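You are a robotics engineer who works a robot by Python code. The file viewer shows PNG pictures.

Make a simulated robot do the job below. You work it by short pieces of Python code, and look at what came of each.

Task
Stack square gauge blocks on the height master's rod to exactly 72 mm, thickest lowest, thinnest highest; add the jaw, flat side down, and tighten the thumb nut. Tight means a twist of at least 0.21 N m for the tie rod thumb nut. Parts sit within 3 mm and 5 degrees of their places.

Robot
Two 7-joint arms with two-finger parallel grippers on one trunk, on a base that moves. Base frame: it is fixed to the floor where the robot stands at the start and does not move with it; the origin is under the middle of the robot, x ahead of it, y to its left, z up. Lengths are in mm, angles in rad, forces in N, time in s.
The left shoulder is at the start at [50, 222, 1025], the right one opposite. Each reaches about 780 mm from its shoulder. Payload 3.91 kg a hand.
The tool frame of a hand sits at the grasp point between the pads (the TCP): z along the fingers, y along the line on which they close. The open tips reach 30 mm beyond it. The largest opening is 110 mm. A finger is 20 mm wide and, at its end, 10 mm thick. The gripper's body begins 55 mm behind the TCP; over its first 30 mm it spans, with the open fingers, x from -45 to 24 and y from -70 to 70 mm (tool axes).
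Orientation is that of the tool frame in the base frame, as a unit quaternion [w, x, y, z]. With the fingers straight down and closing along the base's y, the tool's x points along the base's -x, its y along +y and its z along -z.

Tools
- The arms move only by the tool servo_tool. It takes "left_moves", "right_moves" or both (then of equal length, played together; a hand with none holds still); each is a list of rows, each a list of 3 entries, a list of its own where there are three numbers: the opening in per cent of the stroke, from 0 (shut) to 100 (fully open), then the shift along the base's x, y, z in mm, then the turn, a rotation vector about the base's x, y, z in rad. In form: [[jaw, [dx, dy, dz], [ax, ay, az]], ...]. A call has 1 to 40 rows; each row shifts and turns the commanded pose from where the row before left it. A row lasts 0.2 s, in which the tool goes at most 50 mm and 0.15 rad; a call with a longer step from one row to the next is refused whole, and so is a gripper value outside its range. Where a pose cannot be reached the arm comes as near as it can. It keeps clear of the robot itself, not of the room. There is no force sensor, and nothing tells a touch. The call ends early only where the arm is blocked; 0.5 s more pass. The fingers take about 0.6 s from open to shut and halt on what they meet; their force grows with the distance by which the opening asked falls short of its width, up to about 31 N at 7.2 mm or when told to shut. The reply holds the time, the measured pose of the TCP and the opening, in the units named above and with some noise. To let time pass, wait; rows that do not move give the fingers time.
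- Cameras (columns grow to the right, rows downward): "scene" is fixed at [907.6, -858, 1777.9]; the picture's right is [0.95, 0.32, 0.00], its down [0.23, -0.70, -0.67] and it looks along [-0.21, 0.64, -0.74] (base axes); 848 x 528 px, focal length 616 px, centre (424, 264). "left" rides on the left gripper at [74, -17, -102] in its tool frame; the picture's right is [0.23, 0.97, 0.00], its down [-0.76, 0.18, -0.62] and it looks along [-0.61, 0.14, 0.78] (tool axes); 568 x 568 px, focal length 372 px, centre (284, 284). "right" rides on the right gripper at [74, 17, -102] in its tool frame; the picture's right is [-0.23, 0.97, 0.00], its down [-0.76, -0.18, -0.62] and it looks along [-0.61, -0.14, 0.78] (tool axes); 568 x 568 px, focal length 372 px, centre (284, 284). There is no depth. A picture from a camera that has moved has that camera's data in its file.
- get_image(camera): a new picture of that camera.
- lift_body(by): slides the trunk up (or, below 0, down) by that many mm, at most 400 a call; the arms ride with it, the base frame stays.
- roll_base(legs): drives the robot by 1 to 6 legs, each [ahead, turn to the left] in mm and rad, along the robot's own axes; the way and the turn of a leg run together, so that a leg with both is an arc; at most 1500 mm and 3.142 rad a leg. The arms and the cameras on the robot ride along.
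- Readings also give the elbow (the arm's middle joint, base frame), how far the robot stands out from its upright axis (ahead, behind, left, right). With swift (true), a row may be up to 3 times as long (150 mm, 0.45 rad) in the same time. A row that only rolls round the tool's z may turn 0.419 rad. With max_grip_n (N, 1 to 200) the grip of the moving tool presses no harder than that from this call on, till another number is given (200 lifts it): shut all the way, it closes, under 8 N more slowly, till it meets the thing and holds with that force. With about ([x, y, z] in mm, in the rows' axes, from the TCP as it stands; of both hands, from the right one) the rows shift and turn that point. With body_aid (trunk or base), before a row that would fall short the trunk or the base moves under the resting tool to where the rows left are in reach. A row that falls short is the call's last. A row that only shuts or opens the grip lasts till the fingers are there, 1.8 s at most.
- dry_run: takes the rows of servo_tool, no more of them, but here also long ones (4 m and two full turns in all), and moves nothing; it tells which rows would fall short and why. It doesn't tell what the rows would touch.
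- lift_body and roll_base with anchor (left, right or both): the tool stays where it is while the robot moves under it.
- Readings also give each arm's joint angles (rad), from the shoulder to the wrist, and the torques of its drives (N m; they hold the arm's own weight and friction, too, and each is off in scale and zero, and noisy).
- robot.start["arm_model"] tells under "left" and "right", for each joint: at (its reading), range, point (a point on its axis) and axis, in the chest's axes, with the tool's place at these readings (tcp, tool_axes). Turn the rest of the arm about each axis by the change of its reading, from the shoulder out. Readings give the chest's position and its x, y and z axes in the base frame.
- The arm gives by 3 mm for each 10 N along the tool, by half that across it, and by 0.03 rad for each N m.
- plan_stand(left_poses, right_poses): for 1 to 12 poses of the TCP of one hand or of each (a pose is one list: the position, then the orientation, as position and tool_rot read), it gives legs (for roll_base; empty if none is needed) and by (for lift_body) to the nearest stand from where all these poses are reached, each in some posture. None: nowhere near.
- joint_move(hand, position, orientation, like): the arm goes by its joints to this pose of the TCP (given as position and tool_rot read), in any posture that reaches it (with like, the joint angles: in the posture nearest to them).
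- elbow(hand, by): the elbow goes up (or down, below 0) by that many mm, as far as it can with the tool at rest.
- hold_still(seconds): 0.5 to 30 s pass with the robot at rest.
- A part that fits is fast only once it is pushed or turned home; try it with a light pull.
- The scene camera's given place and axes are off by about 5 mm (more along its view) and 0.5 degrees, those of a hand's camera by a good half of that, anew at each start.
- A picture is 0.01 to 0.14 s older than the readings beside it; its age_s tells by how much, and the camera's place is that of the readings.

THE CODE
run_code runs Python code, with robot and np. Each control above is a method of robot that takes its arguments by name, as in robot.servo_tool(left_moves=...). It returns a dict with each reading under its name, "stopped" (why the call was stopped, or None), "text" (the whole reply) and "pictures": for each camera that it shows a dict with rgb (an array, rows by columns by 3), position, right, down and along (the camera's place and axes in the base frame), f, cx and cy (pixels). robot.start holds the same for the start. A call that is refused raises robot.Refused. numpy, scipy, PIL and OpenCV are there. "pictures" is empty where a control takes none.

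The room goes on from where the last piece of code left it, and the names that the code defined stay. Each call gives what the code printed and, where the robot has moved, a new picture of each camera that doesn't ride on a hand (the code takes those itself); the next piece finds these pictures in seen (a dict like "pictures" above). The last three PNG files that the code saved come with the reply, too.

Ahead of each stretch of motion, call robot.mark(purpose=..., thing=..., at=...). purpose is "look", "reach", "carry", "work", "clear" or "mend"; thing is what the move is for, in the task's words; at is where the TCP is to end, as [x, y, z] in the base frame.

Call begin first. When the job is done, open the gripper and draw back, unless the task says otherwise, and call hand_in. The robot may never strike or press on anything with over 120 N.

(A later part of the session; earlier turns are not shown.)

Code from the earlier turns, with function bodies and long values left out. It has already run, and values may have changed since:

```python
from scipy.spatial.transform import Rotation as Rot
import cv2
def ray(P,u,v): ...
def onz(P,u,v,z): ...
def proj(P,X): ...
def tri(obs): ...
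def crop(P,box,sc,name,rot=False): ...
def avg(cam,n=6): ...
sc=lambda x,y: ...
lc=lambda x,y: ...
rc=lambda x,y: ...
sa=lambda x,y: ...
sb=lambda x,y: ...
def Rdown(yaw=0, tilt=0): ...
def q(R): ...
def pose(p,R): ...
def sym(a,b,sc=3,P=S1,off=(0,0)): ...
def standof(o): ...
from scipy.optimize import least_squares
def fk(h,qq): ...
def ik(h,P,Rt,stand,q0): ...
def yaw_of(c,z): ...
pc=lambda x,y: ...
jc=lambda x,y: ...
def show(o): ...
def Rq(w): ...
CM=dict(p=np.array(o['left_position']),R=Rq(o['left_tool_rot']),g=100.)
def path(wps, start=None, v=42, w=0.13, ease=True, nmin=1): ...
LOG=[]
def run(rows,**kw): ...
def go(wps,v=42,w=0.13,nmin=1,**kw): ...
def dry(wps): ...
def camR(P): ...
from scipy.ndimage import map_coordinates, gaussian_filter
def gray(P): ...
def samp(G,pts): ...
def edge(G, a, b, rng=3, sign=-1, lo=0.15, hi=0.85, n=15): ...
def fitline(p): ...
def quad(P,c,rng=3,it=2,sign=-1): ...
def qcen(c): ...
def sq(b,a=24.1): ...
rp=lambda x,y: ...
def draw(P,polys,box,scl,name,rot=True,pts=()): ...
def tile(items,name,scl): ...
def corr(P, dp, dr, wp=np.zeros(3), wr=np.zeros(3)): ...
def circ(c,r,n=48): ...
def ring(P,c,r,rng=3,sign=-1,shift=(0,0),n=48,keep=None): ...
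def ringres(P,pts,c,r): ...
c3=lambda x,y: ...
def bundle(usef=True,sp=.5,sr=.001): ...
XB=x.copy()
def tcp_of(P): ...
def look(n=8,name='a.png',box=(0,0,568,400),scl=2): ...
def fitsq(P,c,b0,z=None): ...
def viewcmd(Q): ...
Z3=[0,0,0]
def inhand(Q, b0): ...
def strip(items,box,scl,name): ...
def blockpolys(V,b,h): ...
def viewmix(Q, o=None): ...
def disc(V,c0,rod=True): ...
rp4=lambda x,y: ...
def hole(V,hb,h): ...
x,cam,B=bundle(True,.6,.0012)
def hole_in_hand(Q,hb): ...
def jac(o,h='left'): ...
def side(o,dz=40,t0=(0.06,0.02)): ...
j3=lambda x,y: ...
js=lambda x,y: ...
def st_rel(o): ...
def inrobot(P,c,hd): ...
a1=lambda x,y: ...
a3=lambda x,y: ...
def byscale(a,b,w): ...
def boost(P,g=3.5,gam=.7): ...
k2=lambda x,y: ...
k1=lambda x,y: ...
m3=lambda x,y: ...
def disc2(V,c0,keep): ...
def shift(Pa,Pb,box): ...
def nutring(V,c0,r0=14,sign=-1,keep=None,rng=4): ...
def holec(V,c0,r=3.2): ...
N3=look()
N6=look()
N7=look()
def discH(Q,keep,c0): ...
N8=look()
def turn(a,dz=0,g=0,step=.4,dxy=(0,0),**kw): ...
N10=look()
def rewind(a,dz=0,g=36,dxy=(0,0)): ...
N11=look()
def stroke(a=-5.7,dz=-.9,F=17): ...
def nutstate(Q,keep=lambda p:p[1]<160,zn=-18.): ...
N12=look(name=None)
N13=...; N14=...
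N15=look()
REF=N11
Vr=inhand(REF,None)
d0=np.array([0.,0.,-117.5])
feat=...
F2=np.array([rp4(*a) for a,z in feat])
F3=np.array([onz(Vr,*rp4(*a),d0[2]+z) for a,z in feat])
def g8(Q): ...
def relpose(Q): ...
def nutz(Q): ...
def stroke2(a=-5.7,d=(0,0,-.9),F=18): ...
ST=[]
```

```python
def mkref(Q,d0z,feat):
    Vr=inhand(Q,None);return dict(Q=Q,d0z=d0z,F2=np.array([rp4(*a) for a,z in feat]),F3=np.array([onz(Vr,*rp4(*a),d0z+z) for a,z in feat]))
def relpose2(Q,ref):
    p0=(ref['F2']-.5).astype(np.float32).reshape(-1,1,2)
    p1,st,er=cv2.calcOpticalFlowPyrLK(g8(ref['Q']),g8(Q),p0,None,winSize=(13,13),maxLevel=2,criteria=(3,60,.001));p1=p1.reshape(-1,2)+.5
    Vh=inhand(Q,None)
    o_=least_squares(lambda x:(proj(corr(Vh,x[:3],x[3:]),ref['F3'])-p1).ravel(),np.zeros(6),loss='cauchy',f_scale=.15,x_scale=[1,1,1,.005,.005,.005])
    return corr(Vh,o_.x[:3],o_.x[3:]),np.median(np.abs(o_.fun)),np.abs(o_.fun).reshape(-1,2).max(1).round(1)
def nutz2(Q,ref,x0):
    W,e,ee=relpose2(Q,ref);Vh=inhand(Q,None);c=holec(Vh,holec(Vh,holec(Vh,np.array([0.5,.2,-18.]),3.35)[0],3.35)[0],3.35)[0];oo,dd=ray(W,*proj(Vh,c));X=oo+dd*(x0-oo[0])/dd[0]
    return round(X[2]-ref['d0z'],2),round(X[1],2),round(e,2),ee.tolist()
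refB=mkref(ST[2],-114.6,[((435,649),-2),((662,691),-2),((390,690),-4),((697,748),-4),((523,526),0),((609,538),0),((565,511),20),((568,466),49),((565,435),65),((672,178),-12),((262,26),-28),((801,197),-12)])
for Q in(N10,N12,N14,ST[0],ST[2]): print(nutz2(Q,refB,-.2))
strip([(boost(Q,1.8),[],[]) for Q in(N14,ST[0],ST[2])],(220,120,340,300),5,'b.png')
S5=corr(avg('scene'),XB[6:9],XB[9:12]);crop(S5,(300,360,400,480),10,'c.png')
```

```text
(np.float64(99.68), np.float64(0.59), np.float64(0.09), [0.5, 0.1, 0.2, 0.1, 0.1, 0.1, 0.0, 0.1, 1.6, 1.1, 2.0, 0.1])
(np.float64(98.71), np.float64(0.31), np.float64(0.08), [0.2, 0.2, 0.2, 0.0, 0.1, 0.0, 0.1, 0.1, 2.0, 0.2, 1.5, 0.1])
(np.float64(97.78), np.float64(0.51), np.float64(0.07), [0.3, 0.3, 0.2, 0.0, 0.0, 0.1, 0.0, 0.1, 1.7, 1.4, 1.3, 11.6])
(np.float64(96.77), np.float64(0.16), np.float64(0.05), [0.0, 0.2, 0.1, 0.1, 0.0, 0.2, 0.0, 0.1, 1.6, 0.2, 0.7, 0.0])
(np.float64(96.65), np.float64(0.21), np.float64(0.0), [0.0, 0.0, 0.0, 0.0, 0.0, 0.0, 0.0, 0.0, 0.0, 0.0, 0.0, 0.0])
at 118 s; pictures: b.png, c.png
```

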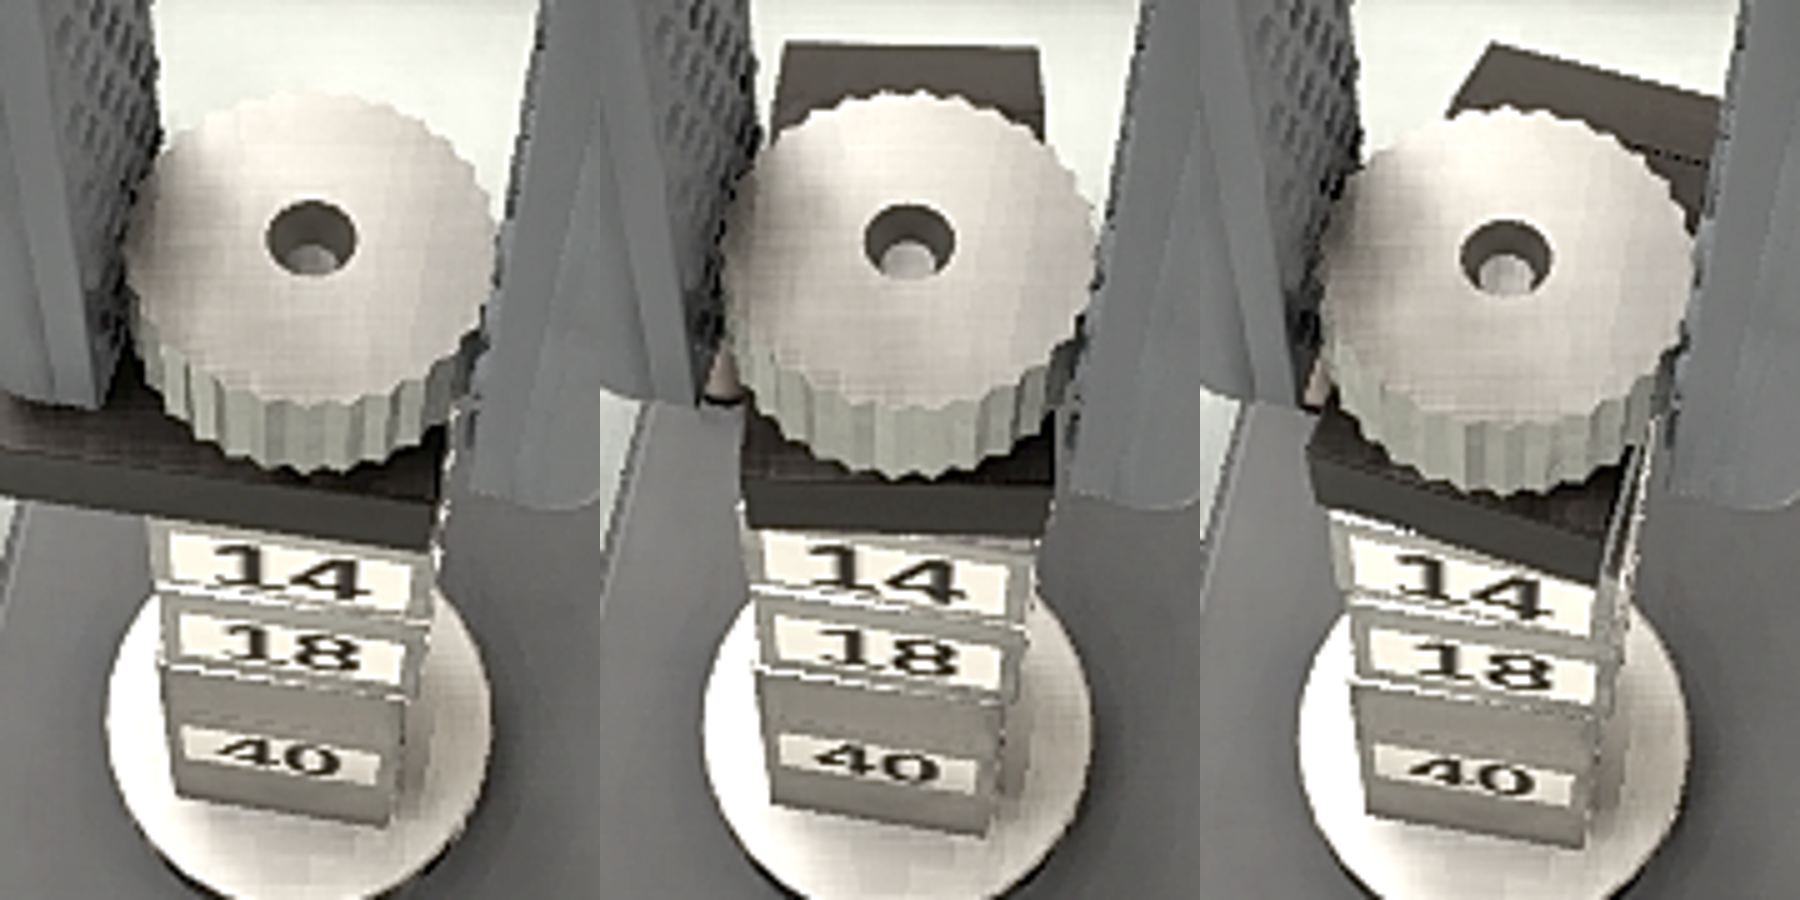

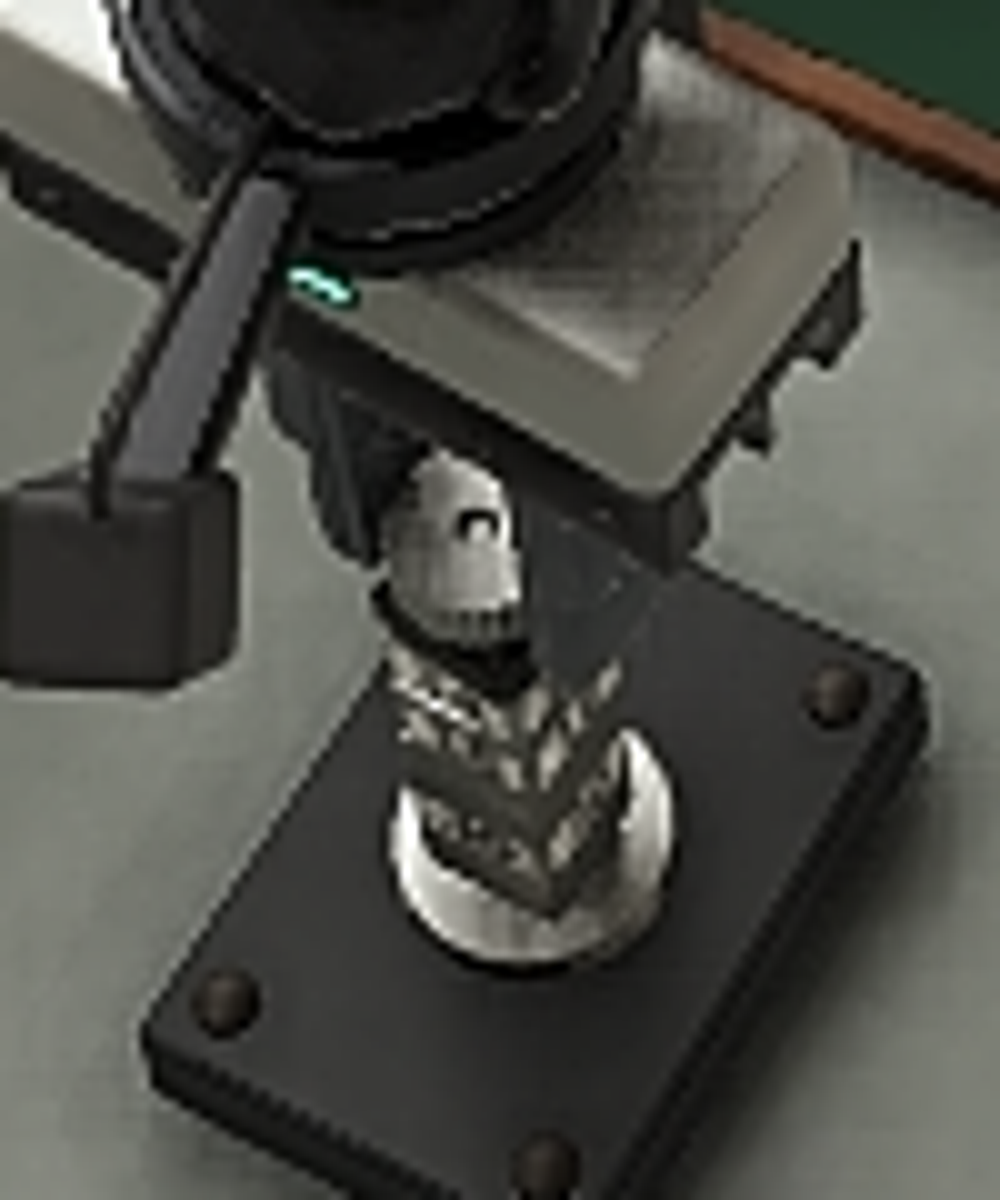

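```python
o=rewind(2.85);T0=look(name='b.png');print('open torque',o['left_joint torques'][6],nutstate(T0,lambda p:p[1]<150))
o=run([[0,Z3,Z3]]+[[0,Z3,[0,0,-.25]]]*3,max_grip_n=200);print(side(o,25))
T1=look();print(nutstate(T1,lambda p:p[1]<150))
```

```text
t 120.3 stop None pos [666.8, -477.1, 989.5] err [-2.2 -0.1  1.1] [-0.001 -0.003  0.001] w 39.7 q [1.89, 0.592, -1.745, 1.932, 1.819, -1.487, -0.005] elb [792.3, -218.1, 1197.7] tq [11.69, -0.23, 5.96, -1.27, 0.11, 0.09, 0.07]
["left joints allow a turn about the tool's z of: [2.967, -3.491]"]
camTCP [ 667.42 -477.2   989.66] vs cmd [-1.63 -0.15  1.26] [ 0.0008 -0.0038  0.0028]
open torque 0.07 ('disc', array([   2.47,    0.2 , -113.61]), np.float64(0.17), 'nut', array([  2.74,   0.56, -18.  ]), np.float64(3.353), 'top over disc', np.float64(96.01))
t 121.8 stop None pos [668.0, -476.7, 988.9] err [-1.   0.4  0.5] [-0.005  0.003  0.003] w 26.6 q [1.847, 0.599, -1.688, 1.927, 1.796, -1.525, -0.75] elb [796.5, -217.3, 1186.2] tq [11.57, 0.48, 5.83, 0.05, 0.33, -0.31, -0.23]
[ 0.3 -2. ]
camTCP [ 667.95 -477.44  989.46] vs cmd [-1.1  -0.39  1.06] [-0.0036  0.0004  0.0032]
('disc', array([   4.07,    0.34, -120.89]), np.float64(0.2), 'nut', array([  2.64,   0.23, -18.  ]), np.float64(3.353), 'top over disc', np.float64(100.73))
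at 122 s; pictures: scene, b.png, a.png
```

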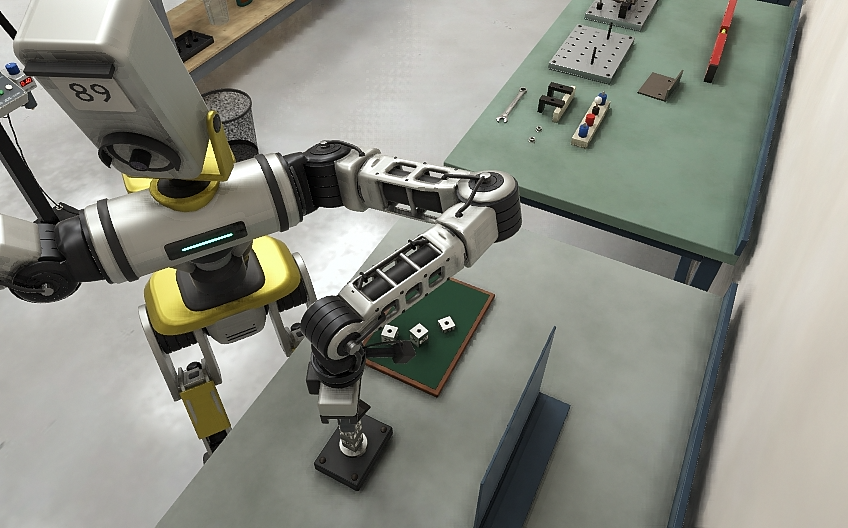

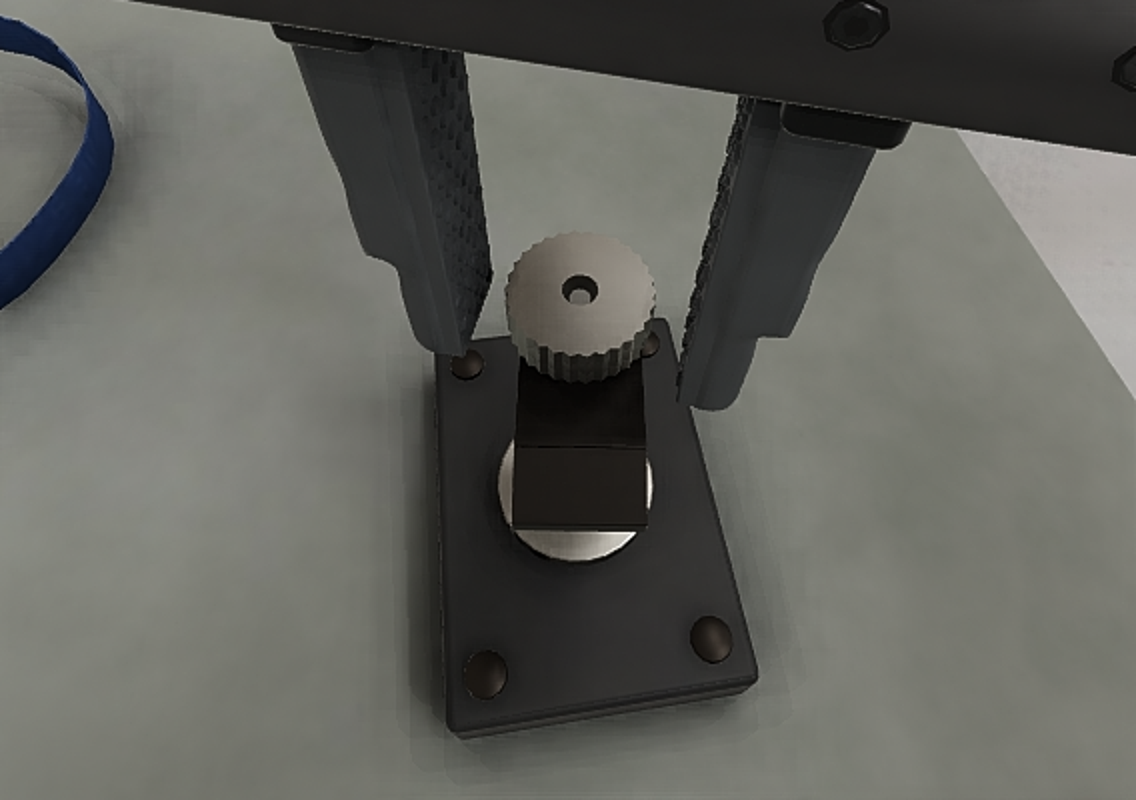

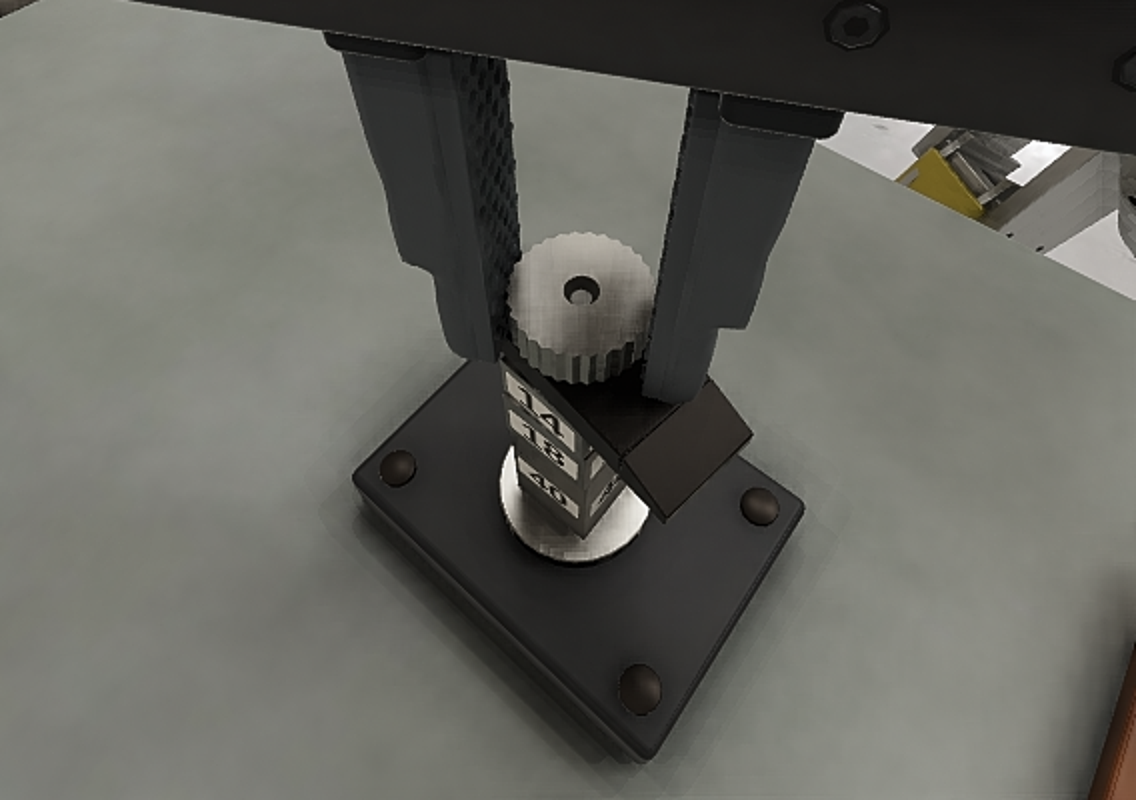

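```python
def turn_about(a,n,off_hand):
    off=(CM['R']*Rdown(0).inv()).apply(off_hand);rows=[]
    for i in range(n):
        Rz=Rot.from_rotvec([0,0,a/n]);new=Rz.apply(off);rows.append([0,(off-new).tolist(),[0,0,a/n]]);off=new
    o=run(rows);print('side',side(o,25));return o
o=turn_about(-.52,4,np.array([2.4,0,0]))
T2=look()
strip([(boost(Q,1.4),[],[]) for Q in(T1,T2)],(225,190,330,295),8,'b.png')
```

```text
t 123.0 stop None pos [668.0, -477.8, 989.7] err [-1.1  0.5  1.3] [ 0.002 -0.     0.002] w 26.6 q [1.822, 0.593, -1.658, 1.92, 1.787, -1.553, -1.267] elb [794.1, -222.1, 1179.4] tq [11.95, 0.1, 6.2, -0.39, 0.18, 0.21, -0.16]
side [0.9 0.5]
camTCP [ 668.21 -479.09  989.78] vs cmd [-0.88 -0.81  1.38] [0.0016 0.0011 0.0018]
at 123 s; pictures: scene, a.png, b.png
```

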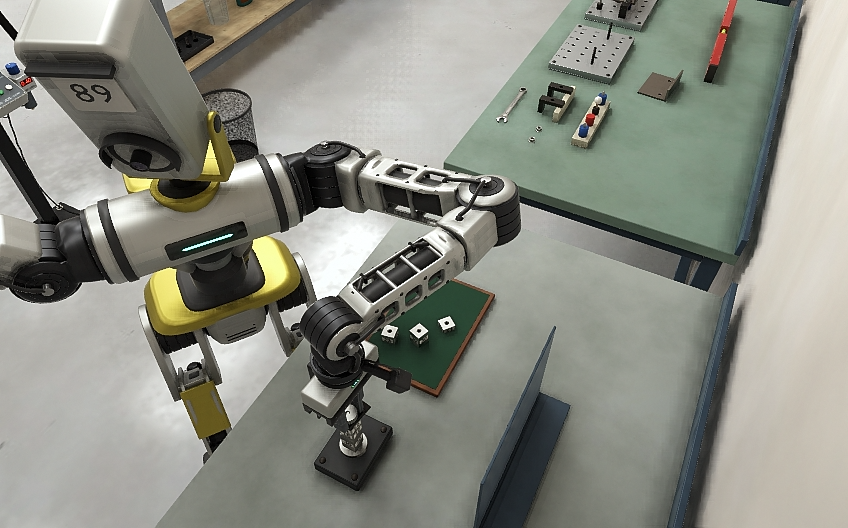

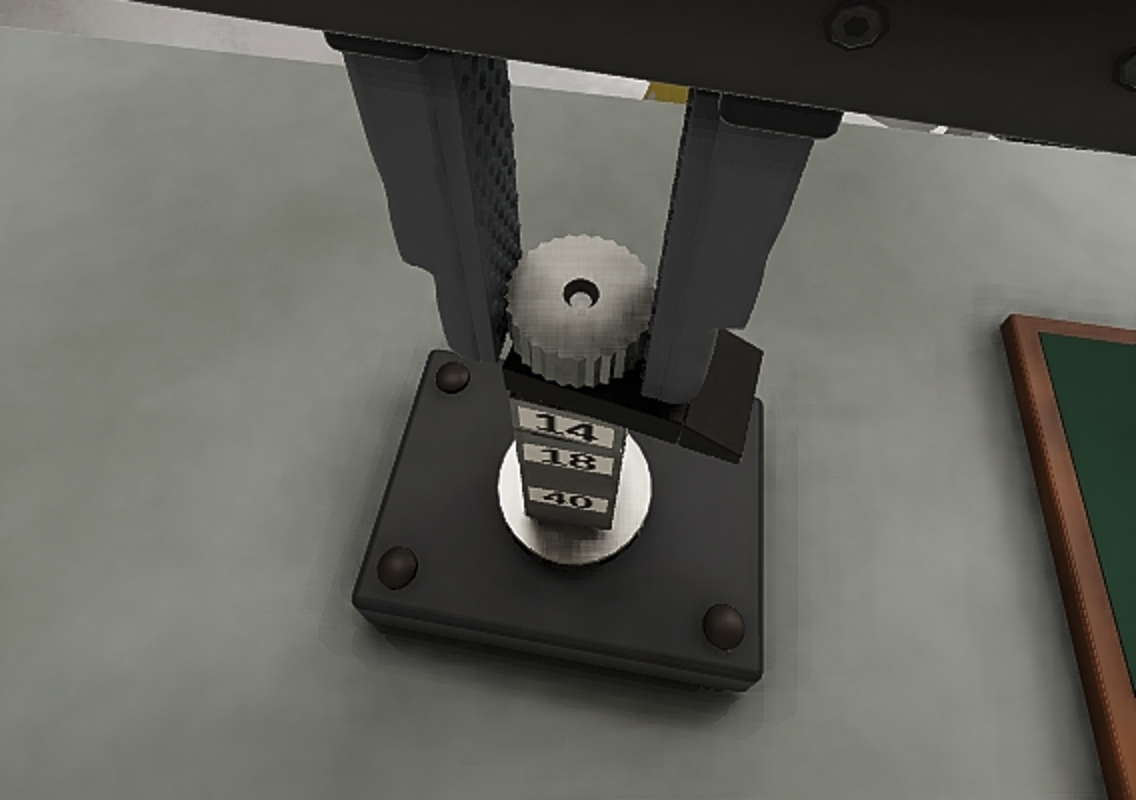

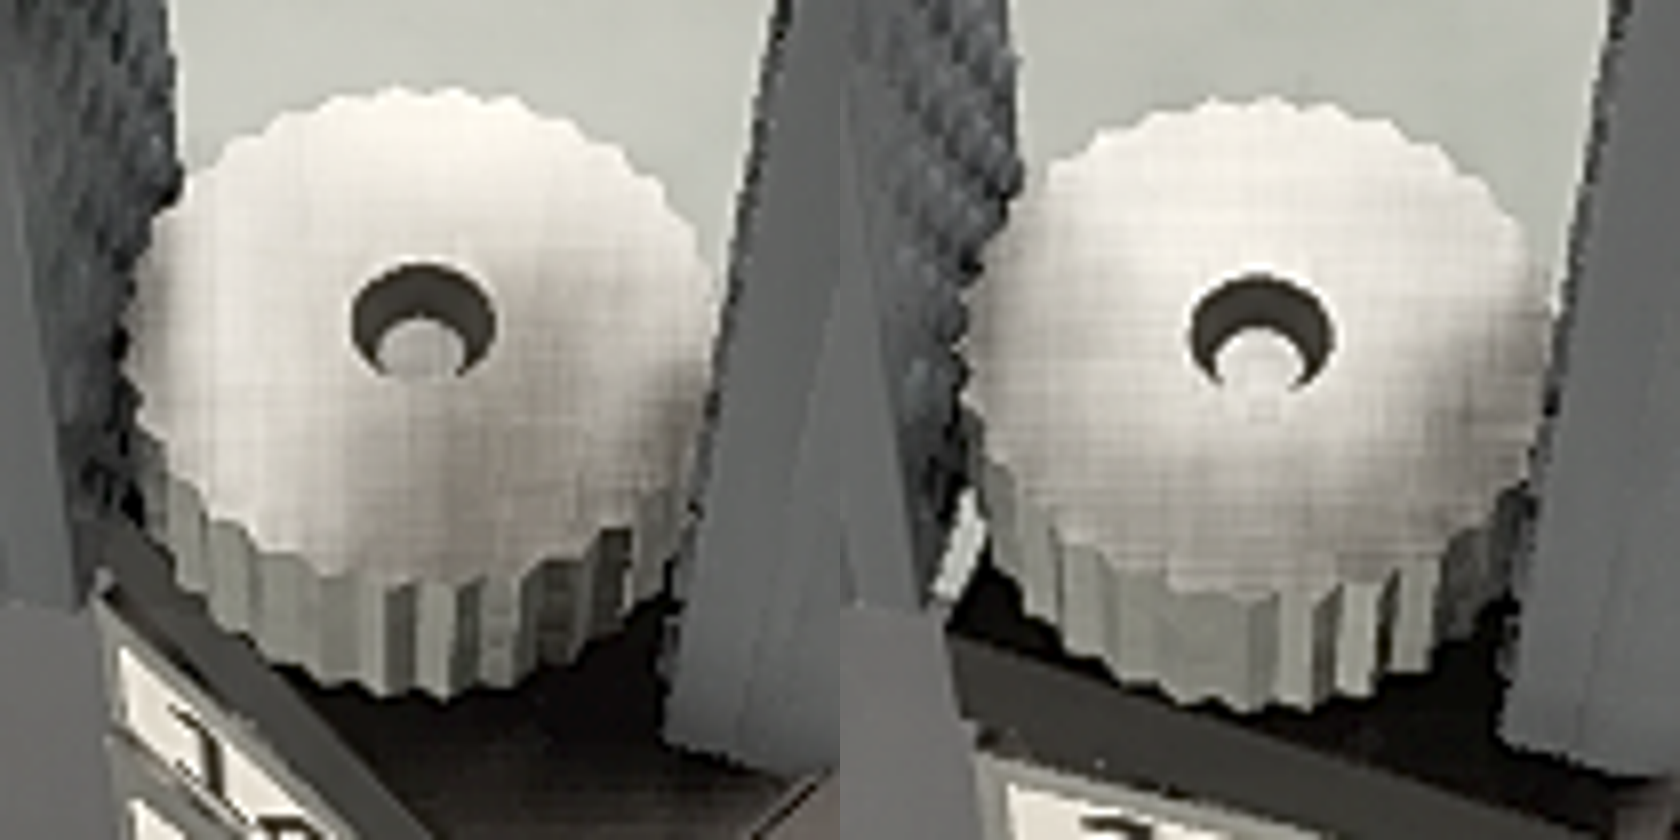

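```python
tq=[robot.hold_still(seconds=.5)['left_joint torques'][6] for i in range(3)];print(tq)
print([(l['clock'],l['left_joint torques'][6]) for l in LOG])
def knurl(Q,zn=-18.,N=None):
    Vh=inhand(Q,None);c=onz(Vh,*proj(Vh,[1.2,.25,zn]),zn)
    G=gray(Q);best=None
    # centre from the far rim of the hole
    for x0 in(-.5,1,2.5):
        pts=ring(Vh,np.array([x0,.25,zn]),3.35,3,sign=1,n=60);cen=proj(Vh,[x0,.25,zn]);pts=pts[pts[:,1]>cen[1]-3]
        a=least_squares(lambda x:ringres(Vh,pts,np.r_[x,zn],3.35),[x0,.25],loss='soft_l1',f_scale=.2)
        if best is None or a.cost/len(pts)<best[0]: best=(a.cost/len(pts),a.x)
    c=np.r_[best[1],zn];an=np.radians(np.r_[np.arange(-55,55,.5)]);out=[]
    for base,dz,rr in((0,0,np.linspace(13.2,14.2,7)),):
        pr=np.mean([samp(G,proj(Vh,c+np.c_[r*np.cos(an+base),r*np.sin(an+base),0*an-dz])) for r in rr],0)
        pr=pr-gaussian_filter(pr,20);w=np.hanning(len(an))
        sp={n:np.sum(pr*w*np.exp(-1j*n*an)) for n in range(24,42)}
        n=N or max(sp,key=lambda k:abs(sp[k]));ph=-np.angle(sp[n])/n
    return c.round(2),n,ph,abs(sp[n])
for Q in(N3,N11,N13,N15): print(knurl(Q))
```

```text
[-0.02, 0.01, 0.0]
[(8.4, 0.01), (10.4, 0.1), (11.6, 0.08), (13.4, 0.07), (14.2, 0.04), (17.8, 0.04), (20.2, 0.01), (22.2, 0.01), (23.0, 0.04), (26.3, 0.07), (27.3, 0.08), (27.9, 0.04), (30.4, 0.09), (32.1, 0.01), (33.7, 0.03), (34.1, 0.02), (34.7, 0.06), (37.4, 0.08), (38.4, 0.07), (39.2, 0.06), (42.0, 0.06), (43.4, 0.07), (44.7, 0.06), (45.3, 0.04), (48.8, 0.08), (54.8, 0.04), (56.0, 0.05), (57.2, 0.06), (58.6, 0.09), (59.1, 0.09), (63.5, 0.05), (65.1, 0.07), (66.4, 0.07), (67.0, 0.1), (71.0, 0.08), (72.1, 0.03), (73.1, 0.06), (74.3, 0.01), (74.8, 0.07), (78.6, 0.01), (80.7, 0.1), (81.4, 0.11), (82.0, 0.07), (83.8, -0.02), (85.9, 0.01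), (89.7, 0.07), (94.2, -0.02), (98.0, 0.08), (102.4, 0.09), (106.1, 0.06), (110.2, -0.04), (113.9, 0.07), (118.0, -0.08), (120.3, 0.07), (121.8, -0.23), (123.0, -0.16)]
code68:11: RuntimeWarning: invalid value encountered in scalar divide
  if best is None or a.cost/len(pts)<best[0]: best=(a.cost/len(pts),a.x)
(array([ -1.19,  -0.41, -18.  ]), 30, np.float64(0.09811203076091111), np.float64(829.4211239769113))
(array([  0.17,   0.05, -18.  ]), 30, np.float64(-0.05651409261747822), np.float64(102.05948932361244))
(array([ -0.23,  -0.22, -18.  ]), 30, np.float64(-0.04955848122368886), np.float64(159.6107641103452))
(array([ -0.47,   0.41, -18.  ]), 30, np.float64(0.03724256845759781), np.float64(246.196829686802))
at 124 s; pictures: scene
```

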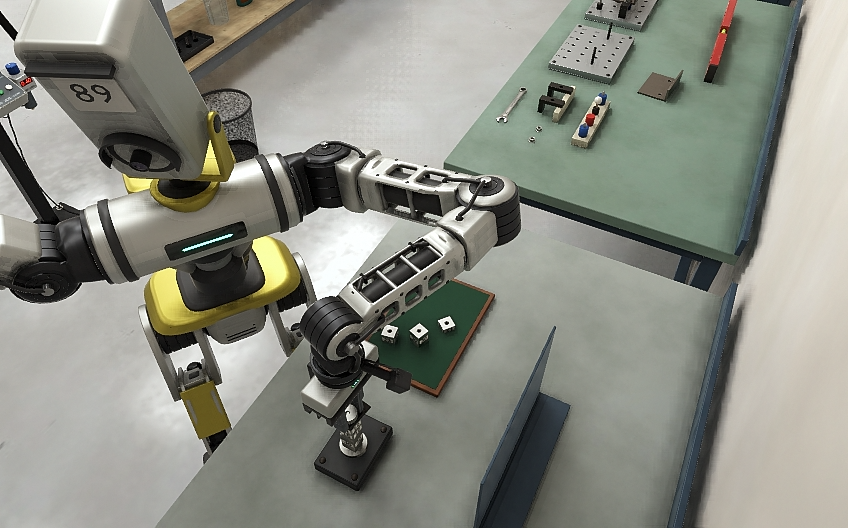

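```python
def yawQ(Q):
    f=Q['R'].apply([-1,0,0]);return np.arctan2(f[1],f[0])
def knurl2(Q,zn=-18.):
    Vh=inhand(Q,None);c=knurl(Q,N=30)[0];G=gray(Q);res=[]
    for lo,hi,dz in((-50,50,0),(135,225,9.6)):
        an=np.radians(np.arange(lo,hi,.5));ss=np.linspace(12.3,15.2,59)
        pr=np.array([samp(G,proj(Vh,c+np.c_[r*np.cos(an),r*np.sin(an),0*an-dz])) for r in ss])
        g=np.abs(np.gradient(gaussian_filter(pr,(3,1)),axis=0))**3;rr=(g*ss[:,None]).sum(0)/g.sum(0)
        rr=rr-gaussian_filter(rr,20);z=np.sum(rr*np.hanning(len(an))*np.exp(-1j*30*an));ph=-np.angle(z)/30
        res.append((round(ph,3),round((ph+yawQ(Q))%(2*np.pi/30),3),round(abs(z),1)))
    return c,round(yawQ(Q),3),res
T3=look(name=None)
for n,Q in dict(N14=N14,N15=N15,ST0=ST[0],ST1=ST[1],ST2=ST[2],T0=T0,T1=T1,T2=T2,T3=T3).items(): print(n,knurl2(Q))
```

```text
camTCP [ 668.18 -479.04  989.8 ] vs cmd [-0.9  -0.75  1.4 ] [0.0014 0.0013 0.0008]
N14 (array([  1.62,   0.21, -18.  ]), np.float64(1.327), [(np.float64(-0.015), np.float64(0.054), np.float64(11.0)), (np.float64(-0.008), np.float64(0.061), np.float64(12.1))])
N15 (array([ -0.47,   0.41, -18.  ]), np.float64(0.753), [(np.float64(-0.065), np.float64(0.06), np.float64(14.3)), (np.float64(-0.044), np.float64(0.08), np.float64(11.3))])
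ST0 (array([  1.37,   0.3 , -18.  ]), np.float64(1.332), [(np.float64(-0.067), np.float64(0.008), np.float64(11.3)), (np.float64(-0.058), np.float64(0.018), np.float64(11.0))])
ST1 (array([ -0.4 ,  -0.71, -18.  ]), np.float64(0.755), [(np.float64(0.095), np.float64(0.012), np.float64(10.4)), (np.float64(0.104), np.float64(0.021), np.float64(12.0))])
ST2 (array([ -0.16,   0.22, -18.  ]), np.float64(1.334), [(np.float64(0.009), np.float64(0.086), np.float64(13.1)), (np.float64(0.017), np.float64(0.094), np.float64(10.3))])
T0 (array([  2.76,   0.57, -18.  ]), np.float64(-2.097), [(np.float64(0.096), np.float64(0.093), np.float64(11.7)), (np.float64(0.099), np.float64(0.097), np.float64(13.7))])
T1 (array([  2.64,   0.23, -18.  ]), np.float64(-2.846), [(np.float64(-0.104), np.float64(0.191), np.float64(14.1)), (np.float64(-0.1), np.float64(0.196), np.float64(11.1))])
T2 (array([  1.94,   0.18, -18.  ]), np.float64(2.915), [(np.float64(-0.027), np.float64(0.165), np.float64(13.3)), (np.float64(-0.031), np.float64(0.161), np.float64(11.9))])
T3 (array([  1.93,   0.18, -18.  ]), np.float64(2.914), [(np.float64(-0.027), np.float64(0.165), np.float64(13.3)), (np.float64(-0.033), np.float64(0.158), np.float64(12.0))])
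at 124 s; pictures: none, as the robot has not moved
```

```python
o=turn_about(-.1,1,np.array([1.8,0,0]))
T4=look();print(knurl2(T3));print(knurl2(T4))
```

```text
t 125.0 stop None pos [668.0, -477.8, 989.7] err [-1.   0.7  1.3] [ 0.    -0.     0.006] w 26.6 q [1.813, 0.595, -1.648, 1.92, 1.782, -1.559, -1.361] elb [795.2, -215.2, 1180.6] tq [11.94, 0.58, 6.16, -0.67, -0.01, -0.05, -0.12]
side [-0.4 -0.1]
camTCP [ 667.9  -478.86  988.99] vs cmd [-1.14 -0.41  0.59] [0.0029 0.0022 0.0077]
(array([  1.93,   0.18, -18.  ]), np.float64(2.914), [(np.float64(-0.027), np.float64(0.165), np.float64(13.3)), (np.float64(-0.033), np.float64(0.158), np.float64(12.0))])
(array([  1.88,   0.19, -18.  ]), np.float64(2.821), [(np.float64(0.059), np.float64(0.158), np.float64(12.7)), (np.float64(0.059), np.float64(0.158), np.float64(10.8))])
at 125 s; pictures: scene, a.png
```

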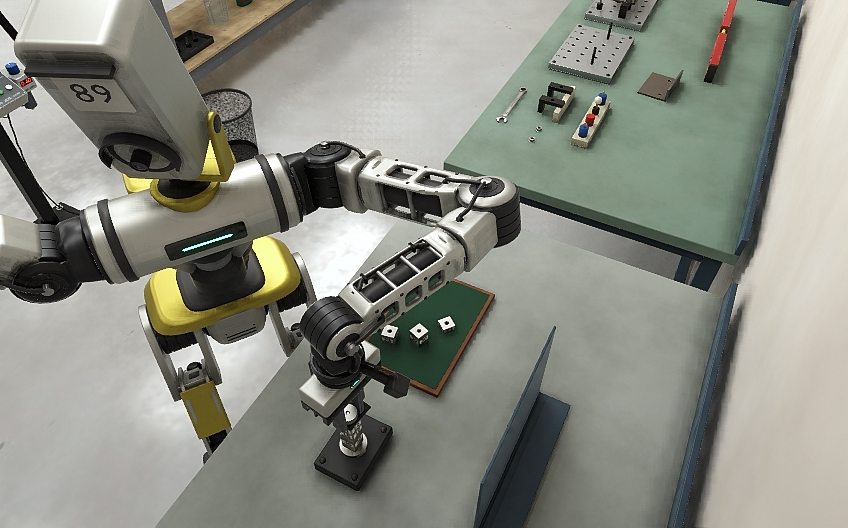

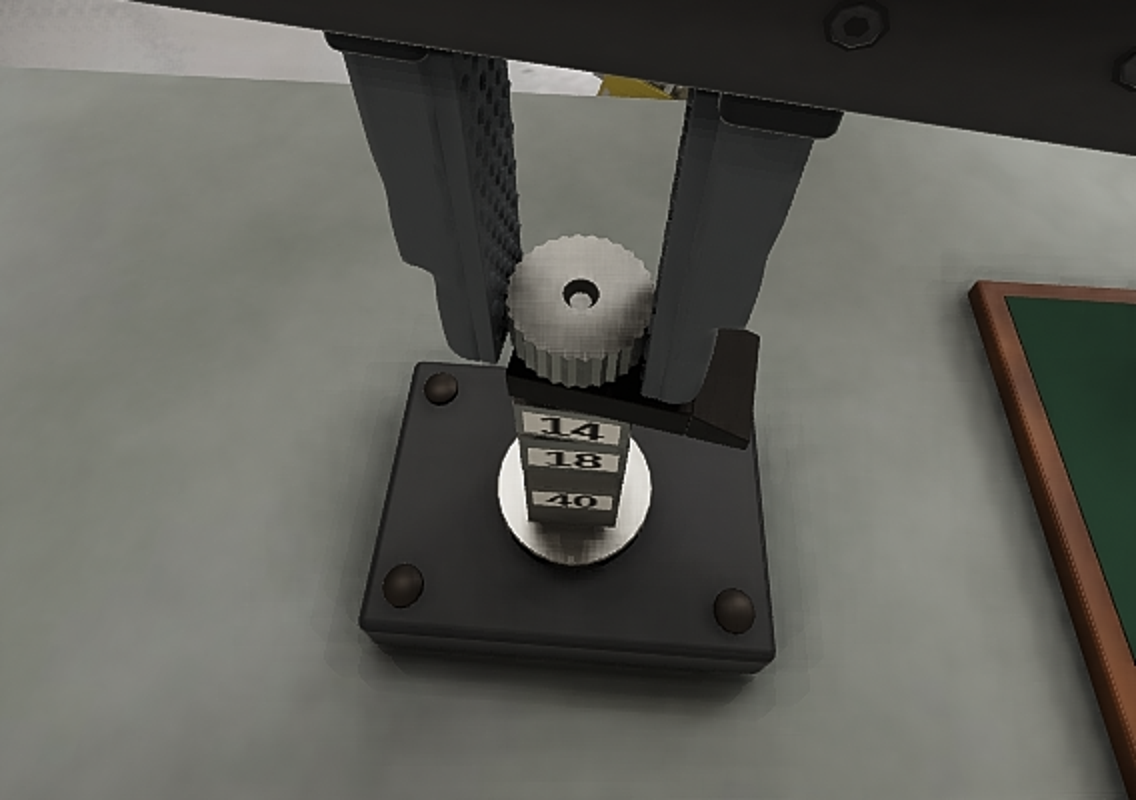

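```python
V=viewmix(T4)
d,e,pts=disc2(V,[667.5,-477.5,874],lambda p:p[1]<170 and not(250<p[0]<307 and p[1]>148));print(d,e)
crop(boost(T4,1.5),(185,105,335,295),7,'b.png',True)
print(yaw_of([(V,*rp4(*a)) for a in[(441,388),(727,398),(734,610),(403,584)]],d[2]-2))
a,b_=onz(V,*rp4(403,584),d[2]-2),onz(V,*rp4(734,610),d[2]-2);print(np.degrees(np.arctan2(*(b_-a)[1::-1])))
```

```text
[ 666.16 -477.9   870.77] 0.16
(np.float64(-9.2), array([90.6, 61.2, 88.5, 58. ]))
80.72173259146778
at 125 s; pictures: b.png
```

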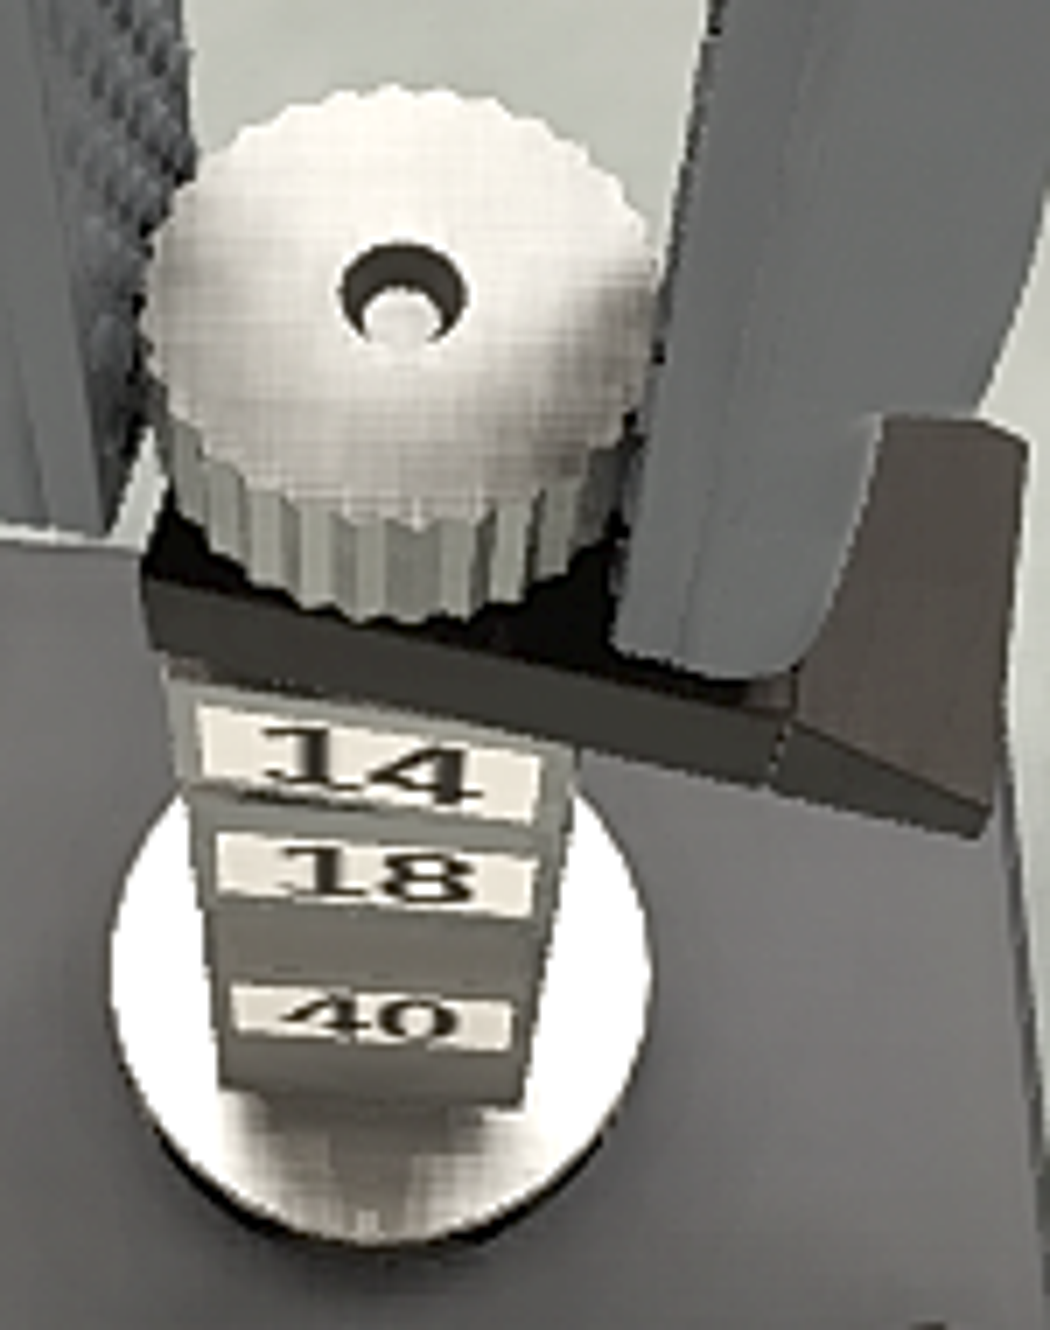

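```python
m=lambda x,y:(335-x/7,295-y/7)
for n,a,b_,z in[('40',(222,1088),(523,1108),0),('18',(215,830),(535,853),55),('14',(195,706),(542,747),70),('jaw',(152,647),(980,838),72)]:
    A_,B_=onz(V,*m(*a),874+z),onz(V,*m(*b_),874+z);print(n,round(np.degrees(np.arctan2(*(B_-A_)[1::-1]))-80.8,1),round(np.linalg.norm(A_-B_),1))
```

```text
40 0.4 23.8
18 -0.2 19.9
14 -3.1 20.2
jaw -9.8 47.7
at 125 s; pictures: none, as the robot has not moved
```

```python
p0=CM['p'].copy();Rn=CM['R']
robot.mark(purpose='clear',thing='thumb nut',at=[668,-440,1110])
run([[45,Z3,Z3]])
go([(p0+[0,0,45],Rn,75),([680,-465,1110],Rn,100)],v=32)
E1=look()
S6=corr(avg('scene'),XB[6:9],XB[9:12])
draw(S6,[proj(S6,sq(B[k])) for k in 'DEF'],(290,250,620,528),4,'b.png',False)
crop(boost(E1,1.3),(215,40,355,220),6,'c.png',True)
```

```text
t 125.5 stop None pos [668.0, -477.8, 989.6] err [-1.   0.7  1.2] [ 0.002  0.002 -0.004] w 49.4 q [1.813, 0.595, -1.648, 1.92, 1.782, -1.56, -1.37] elb [797.8, -219.8, 1178.2] tq [12.18, 0.3, 5.93, -0.82, 0.06, 0.04, 0.0]
t 127.0 stop None pos [678.6, -464.1, 1112.0] err [-1.4  0.9  2. ] [-0.002  0.002 -0.004] w 110.1 q [1.993, 0.606, -1.492, 1.787, 1.99, -1.796, -1.442] elb [783.9, -207.8, 1232.6] tq [12.4, -0.51, 5.66, -1.8, 0.14, -0.05, 0.01]
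camTCP [ 678.43 -464.39 1110.62] vs cmd [-1.57  0.61  0.62] [-0.0009  0.0017 -0.0025]
at 127 s; pictures: scene, a.png, b.png, c.png
```

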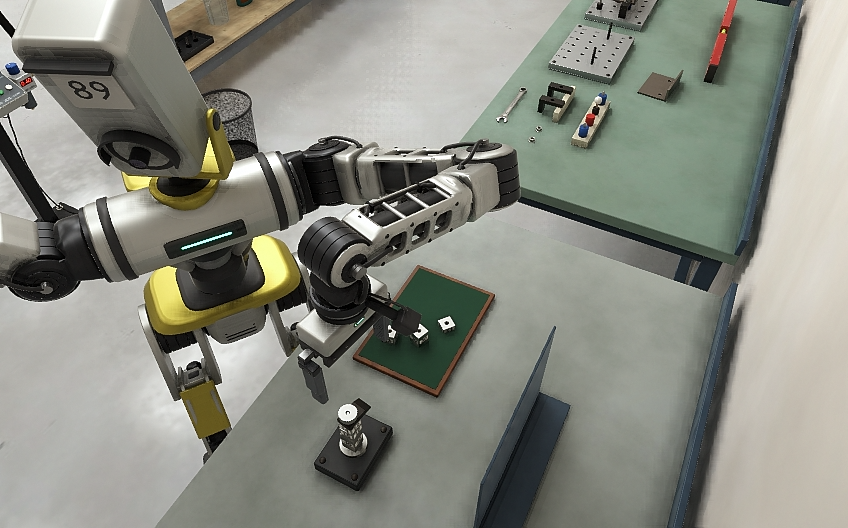

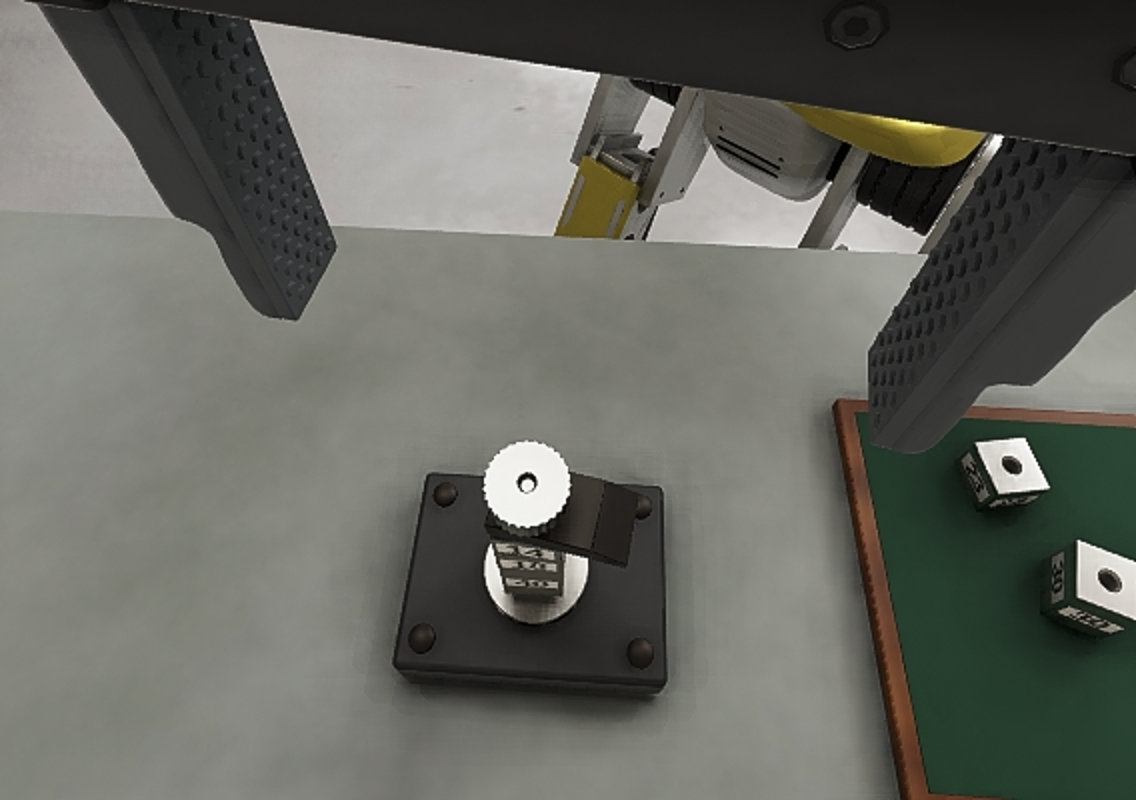

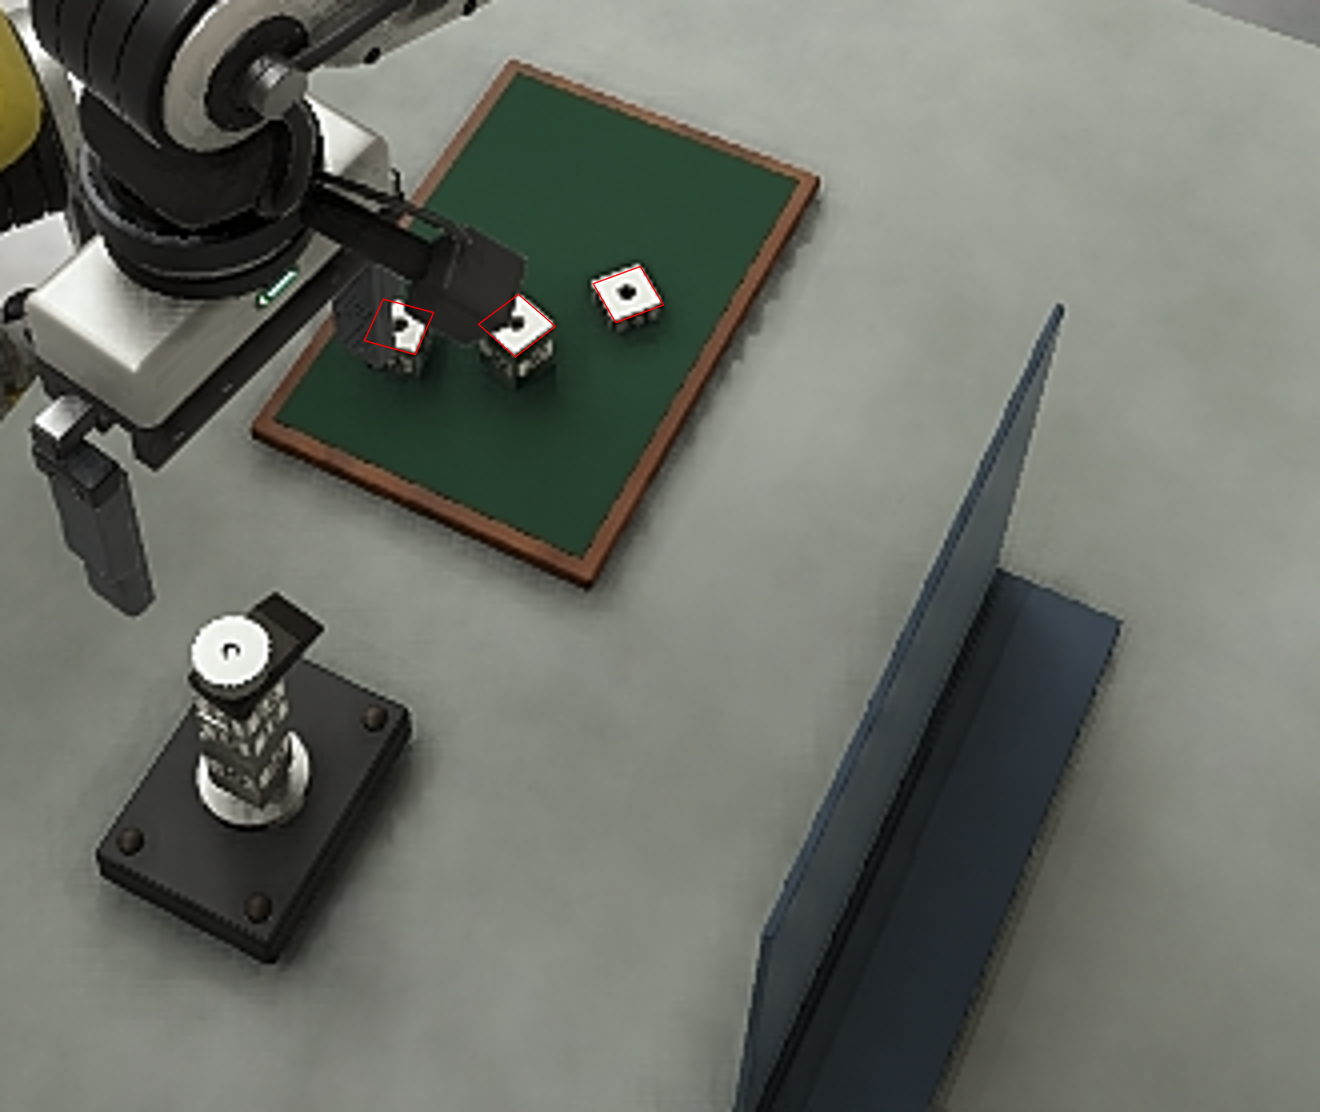

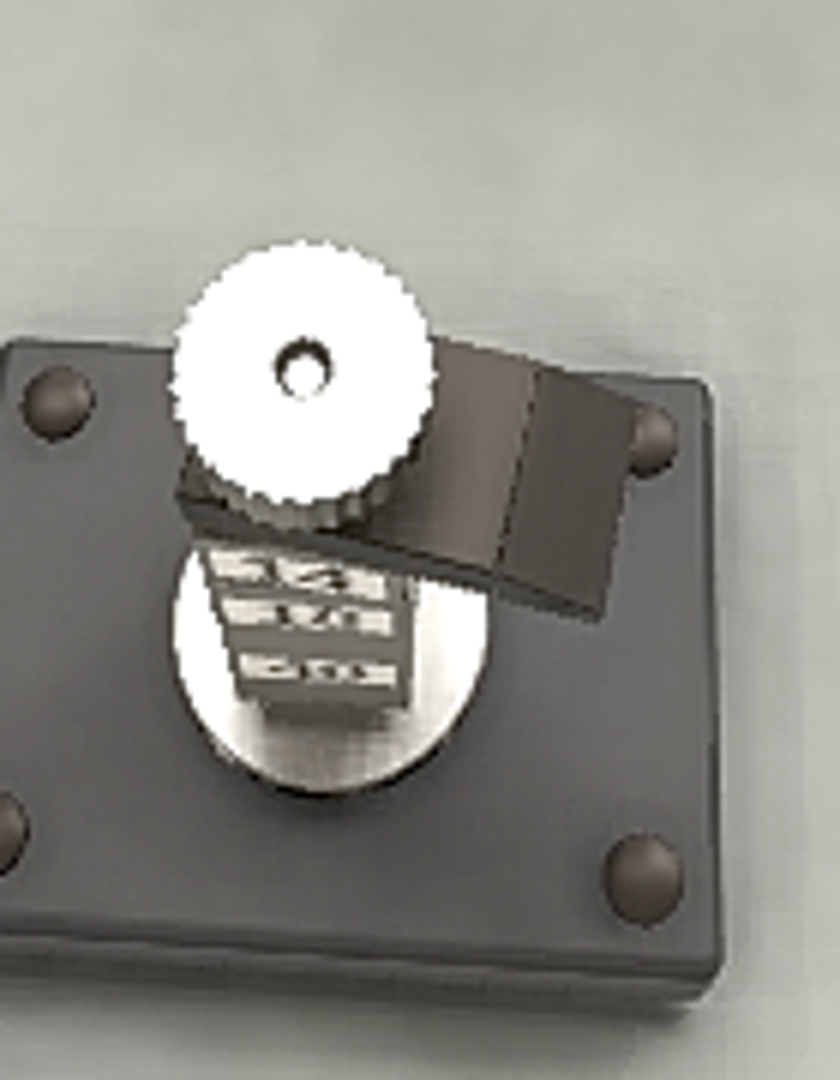

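Request:
hand_in()

```text
Handed in.
```

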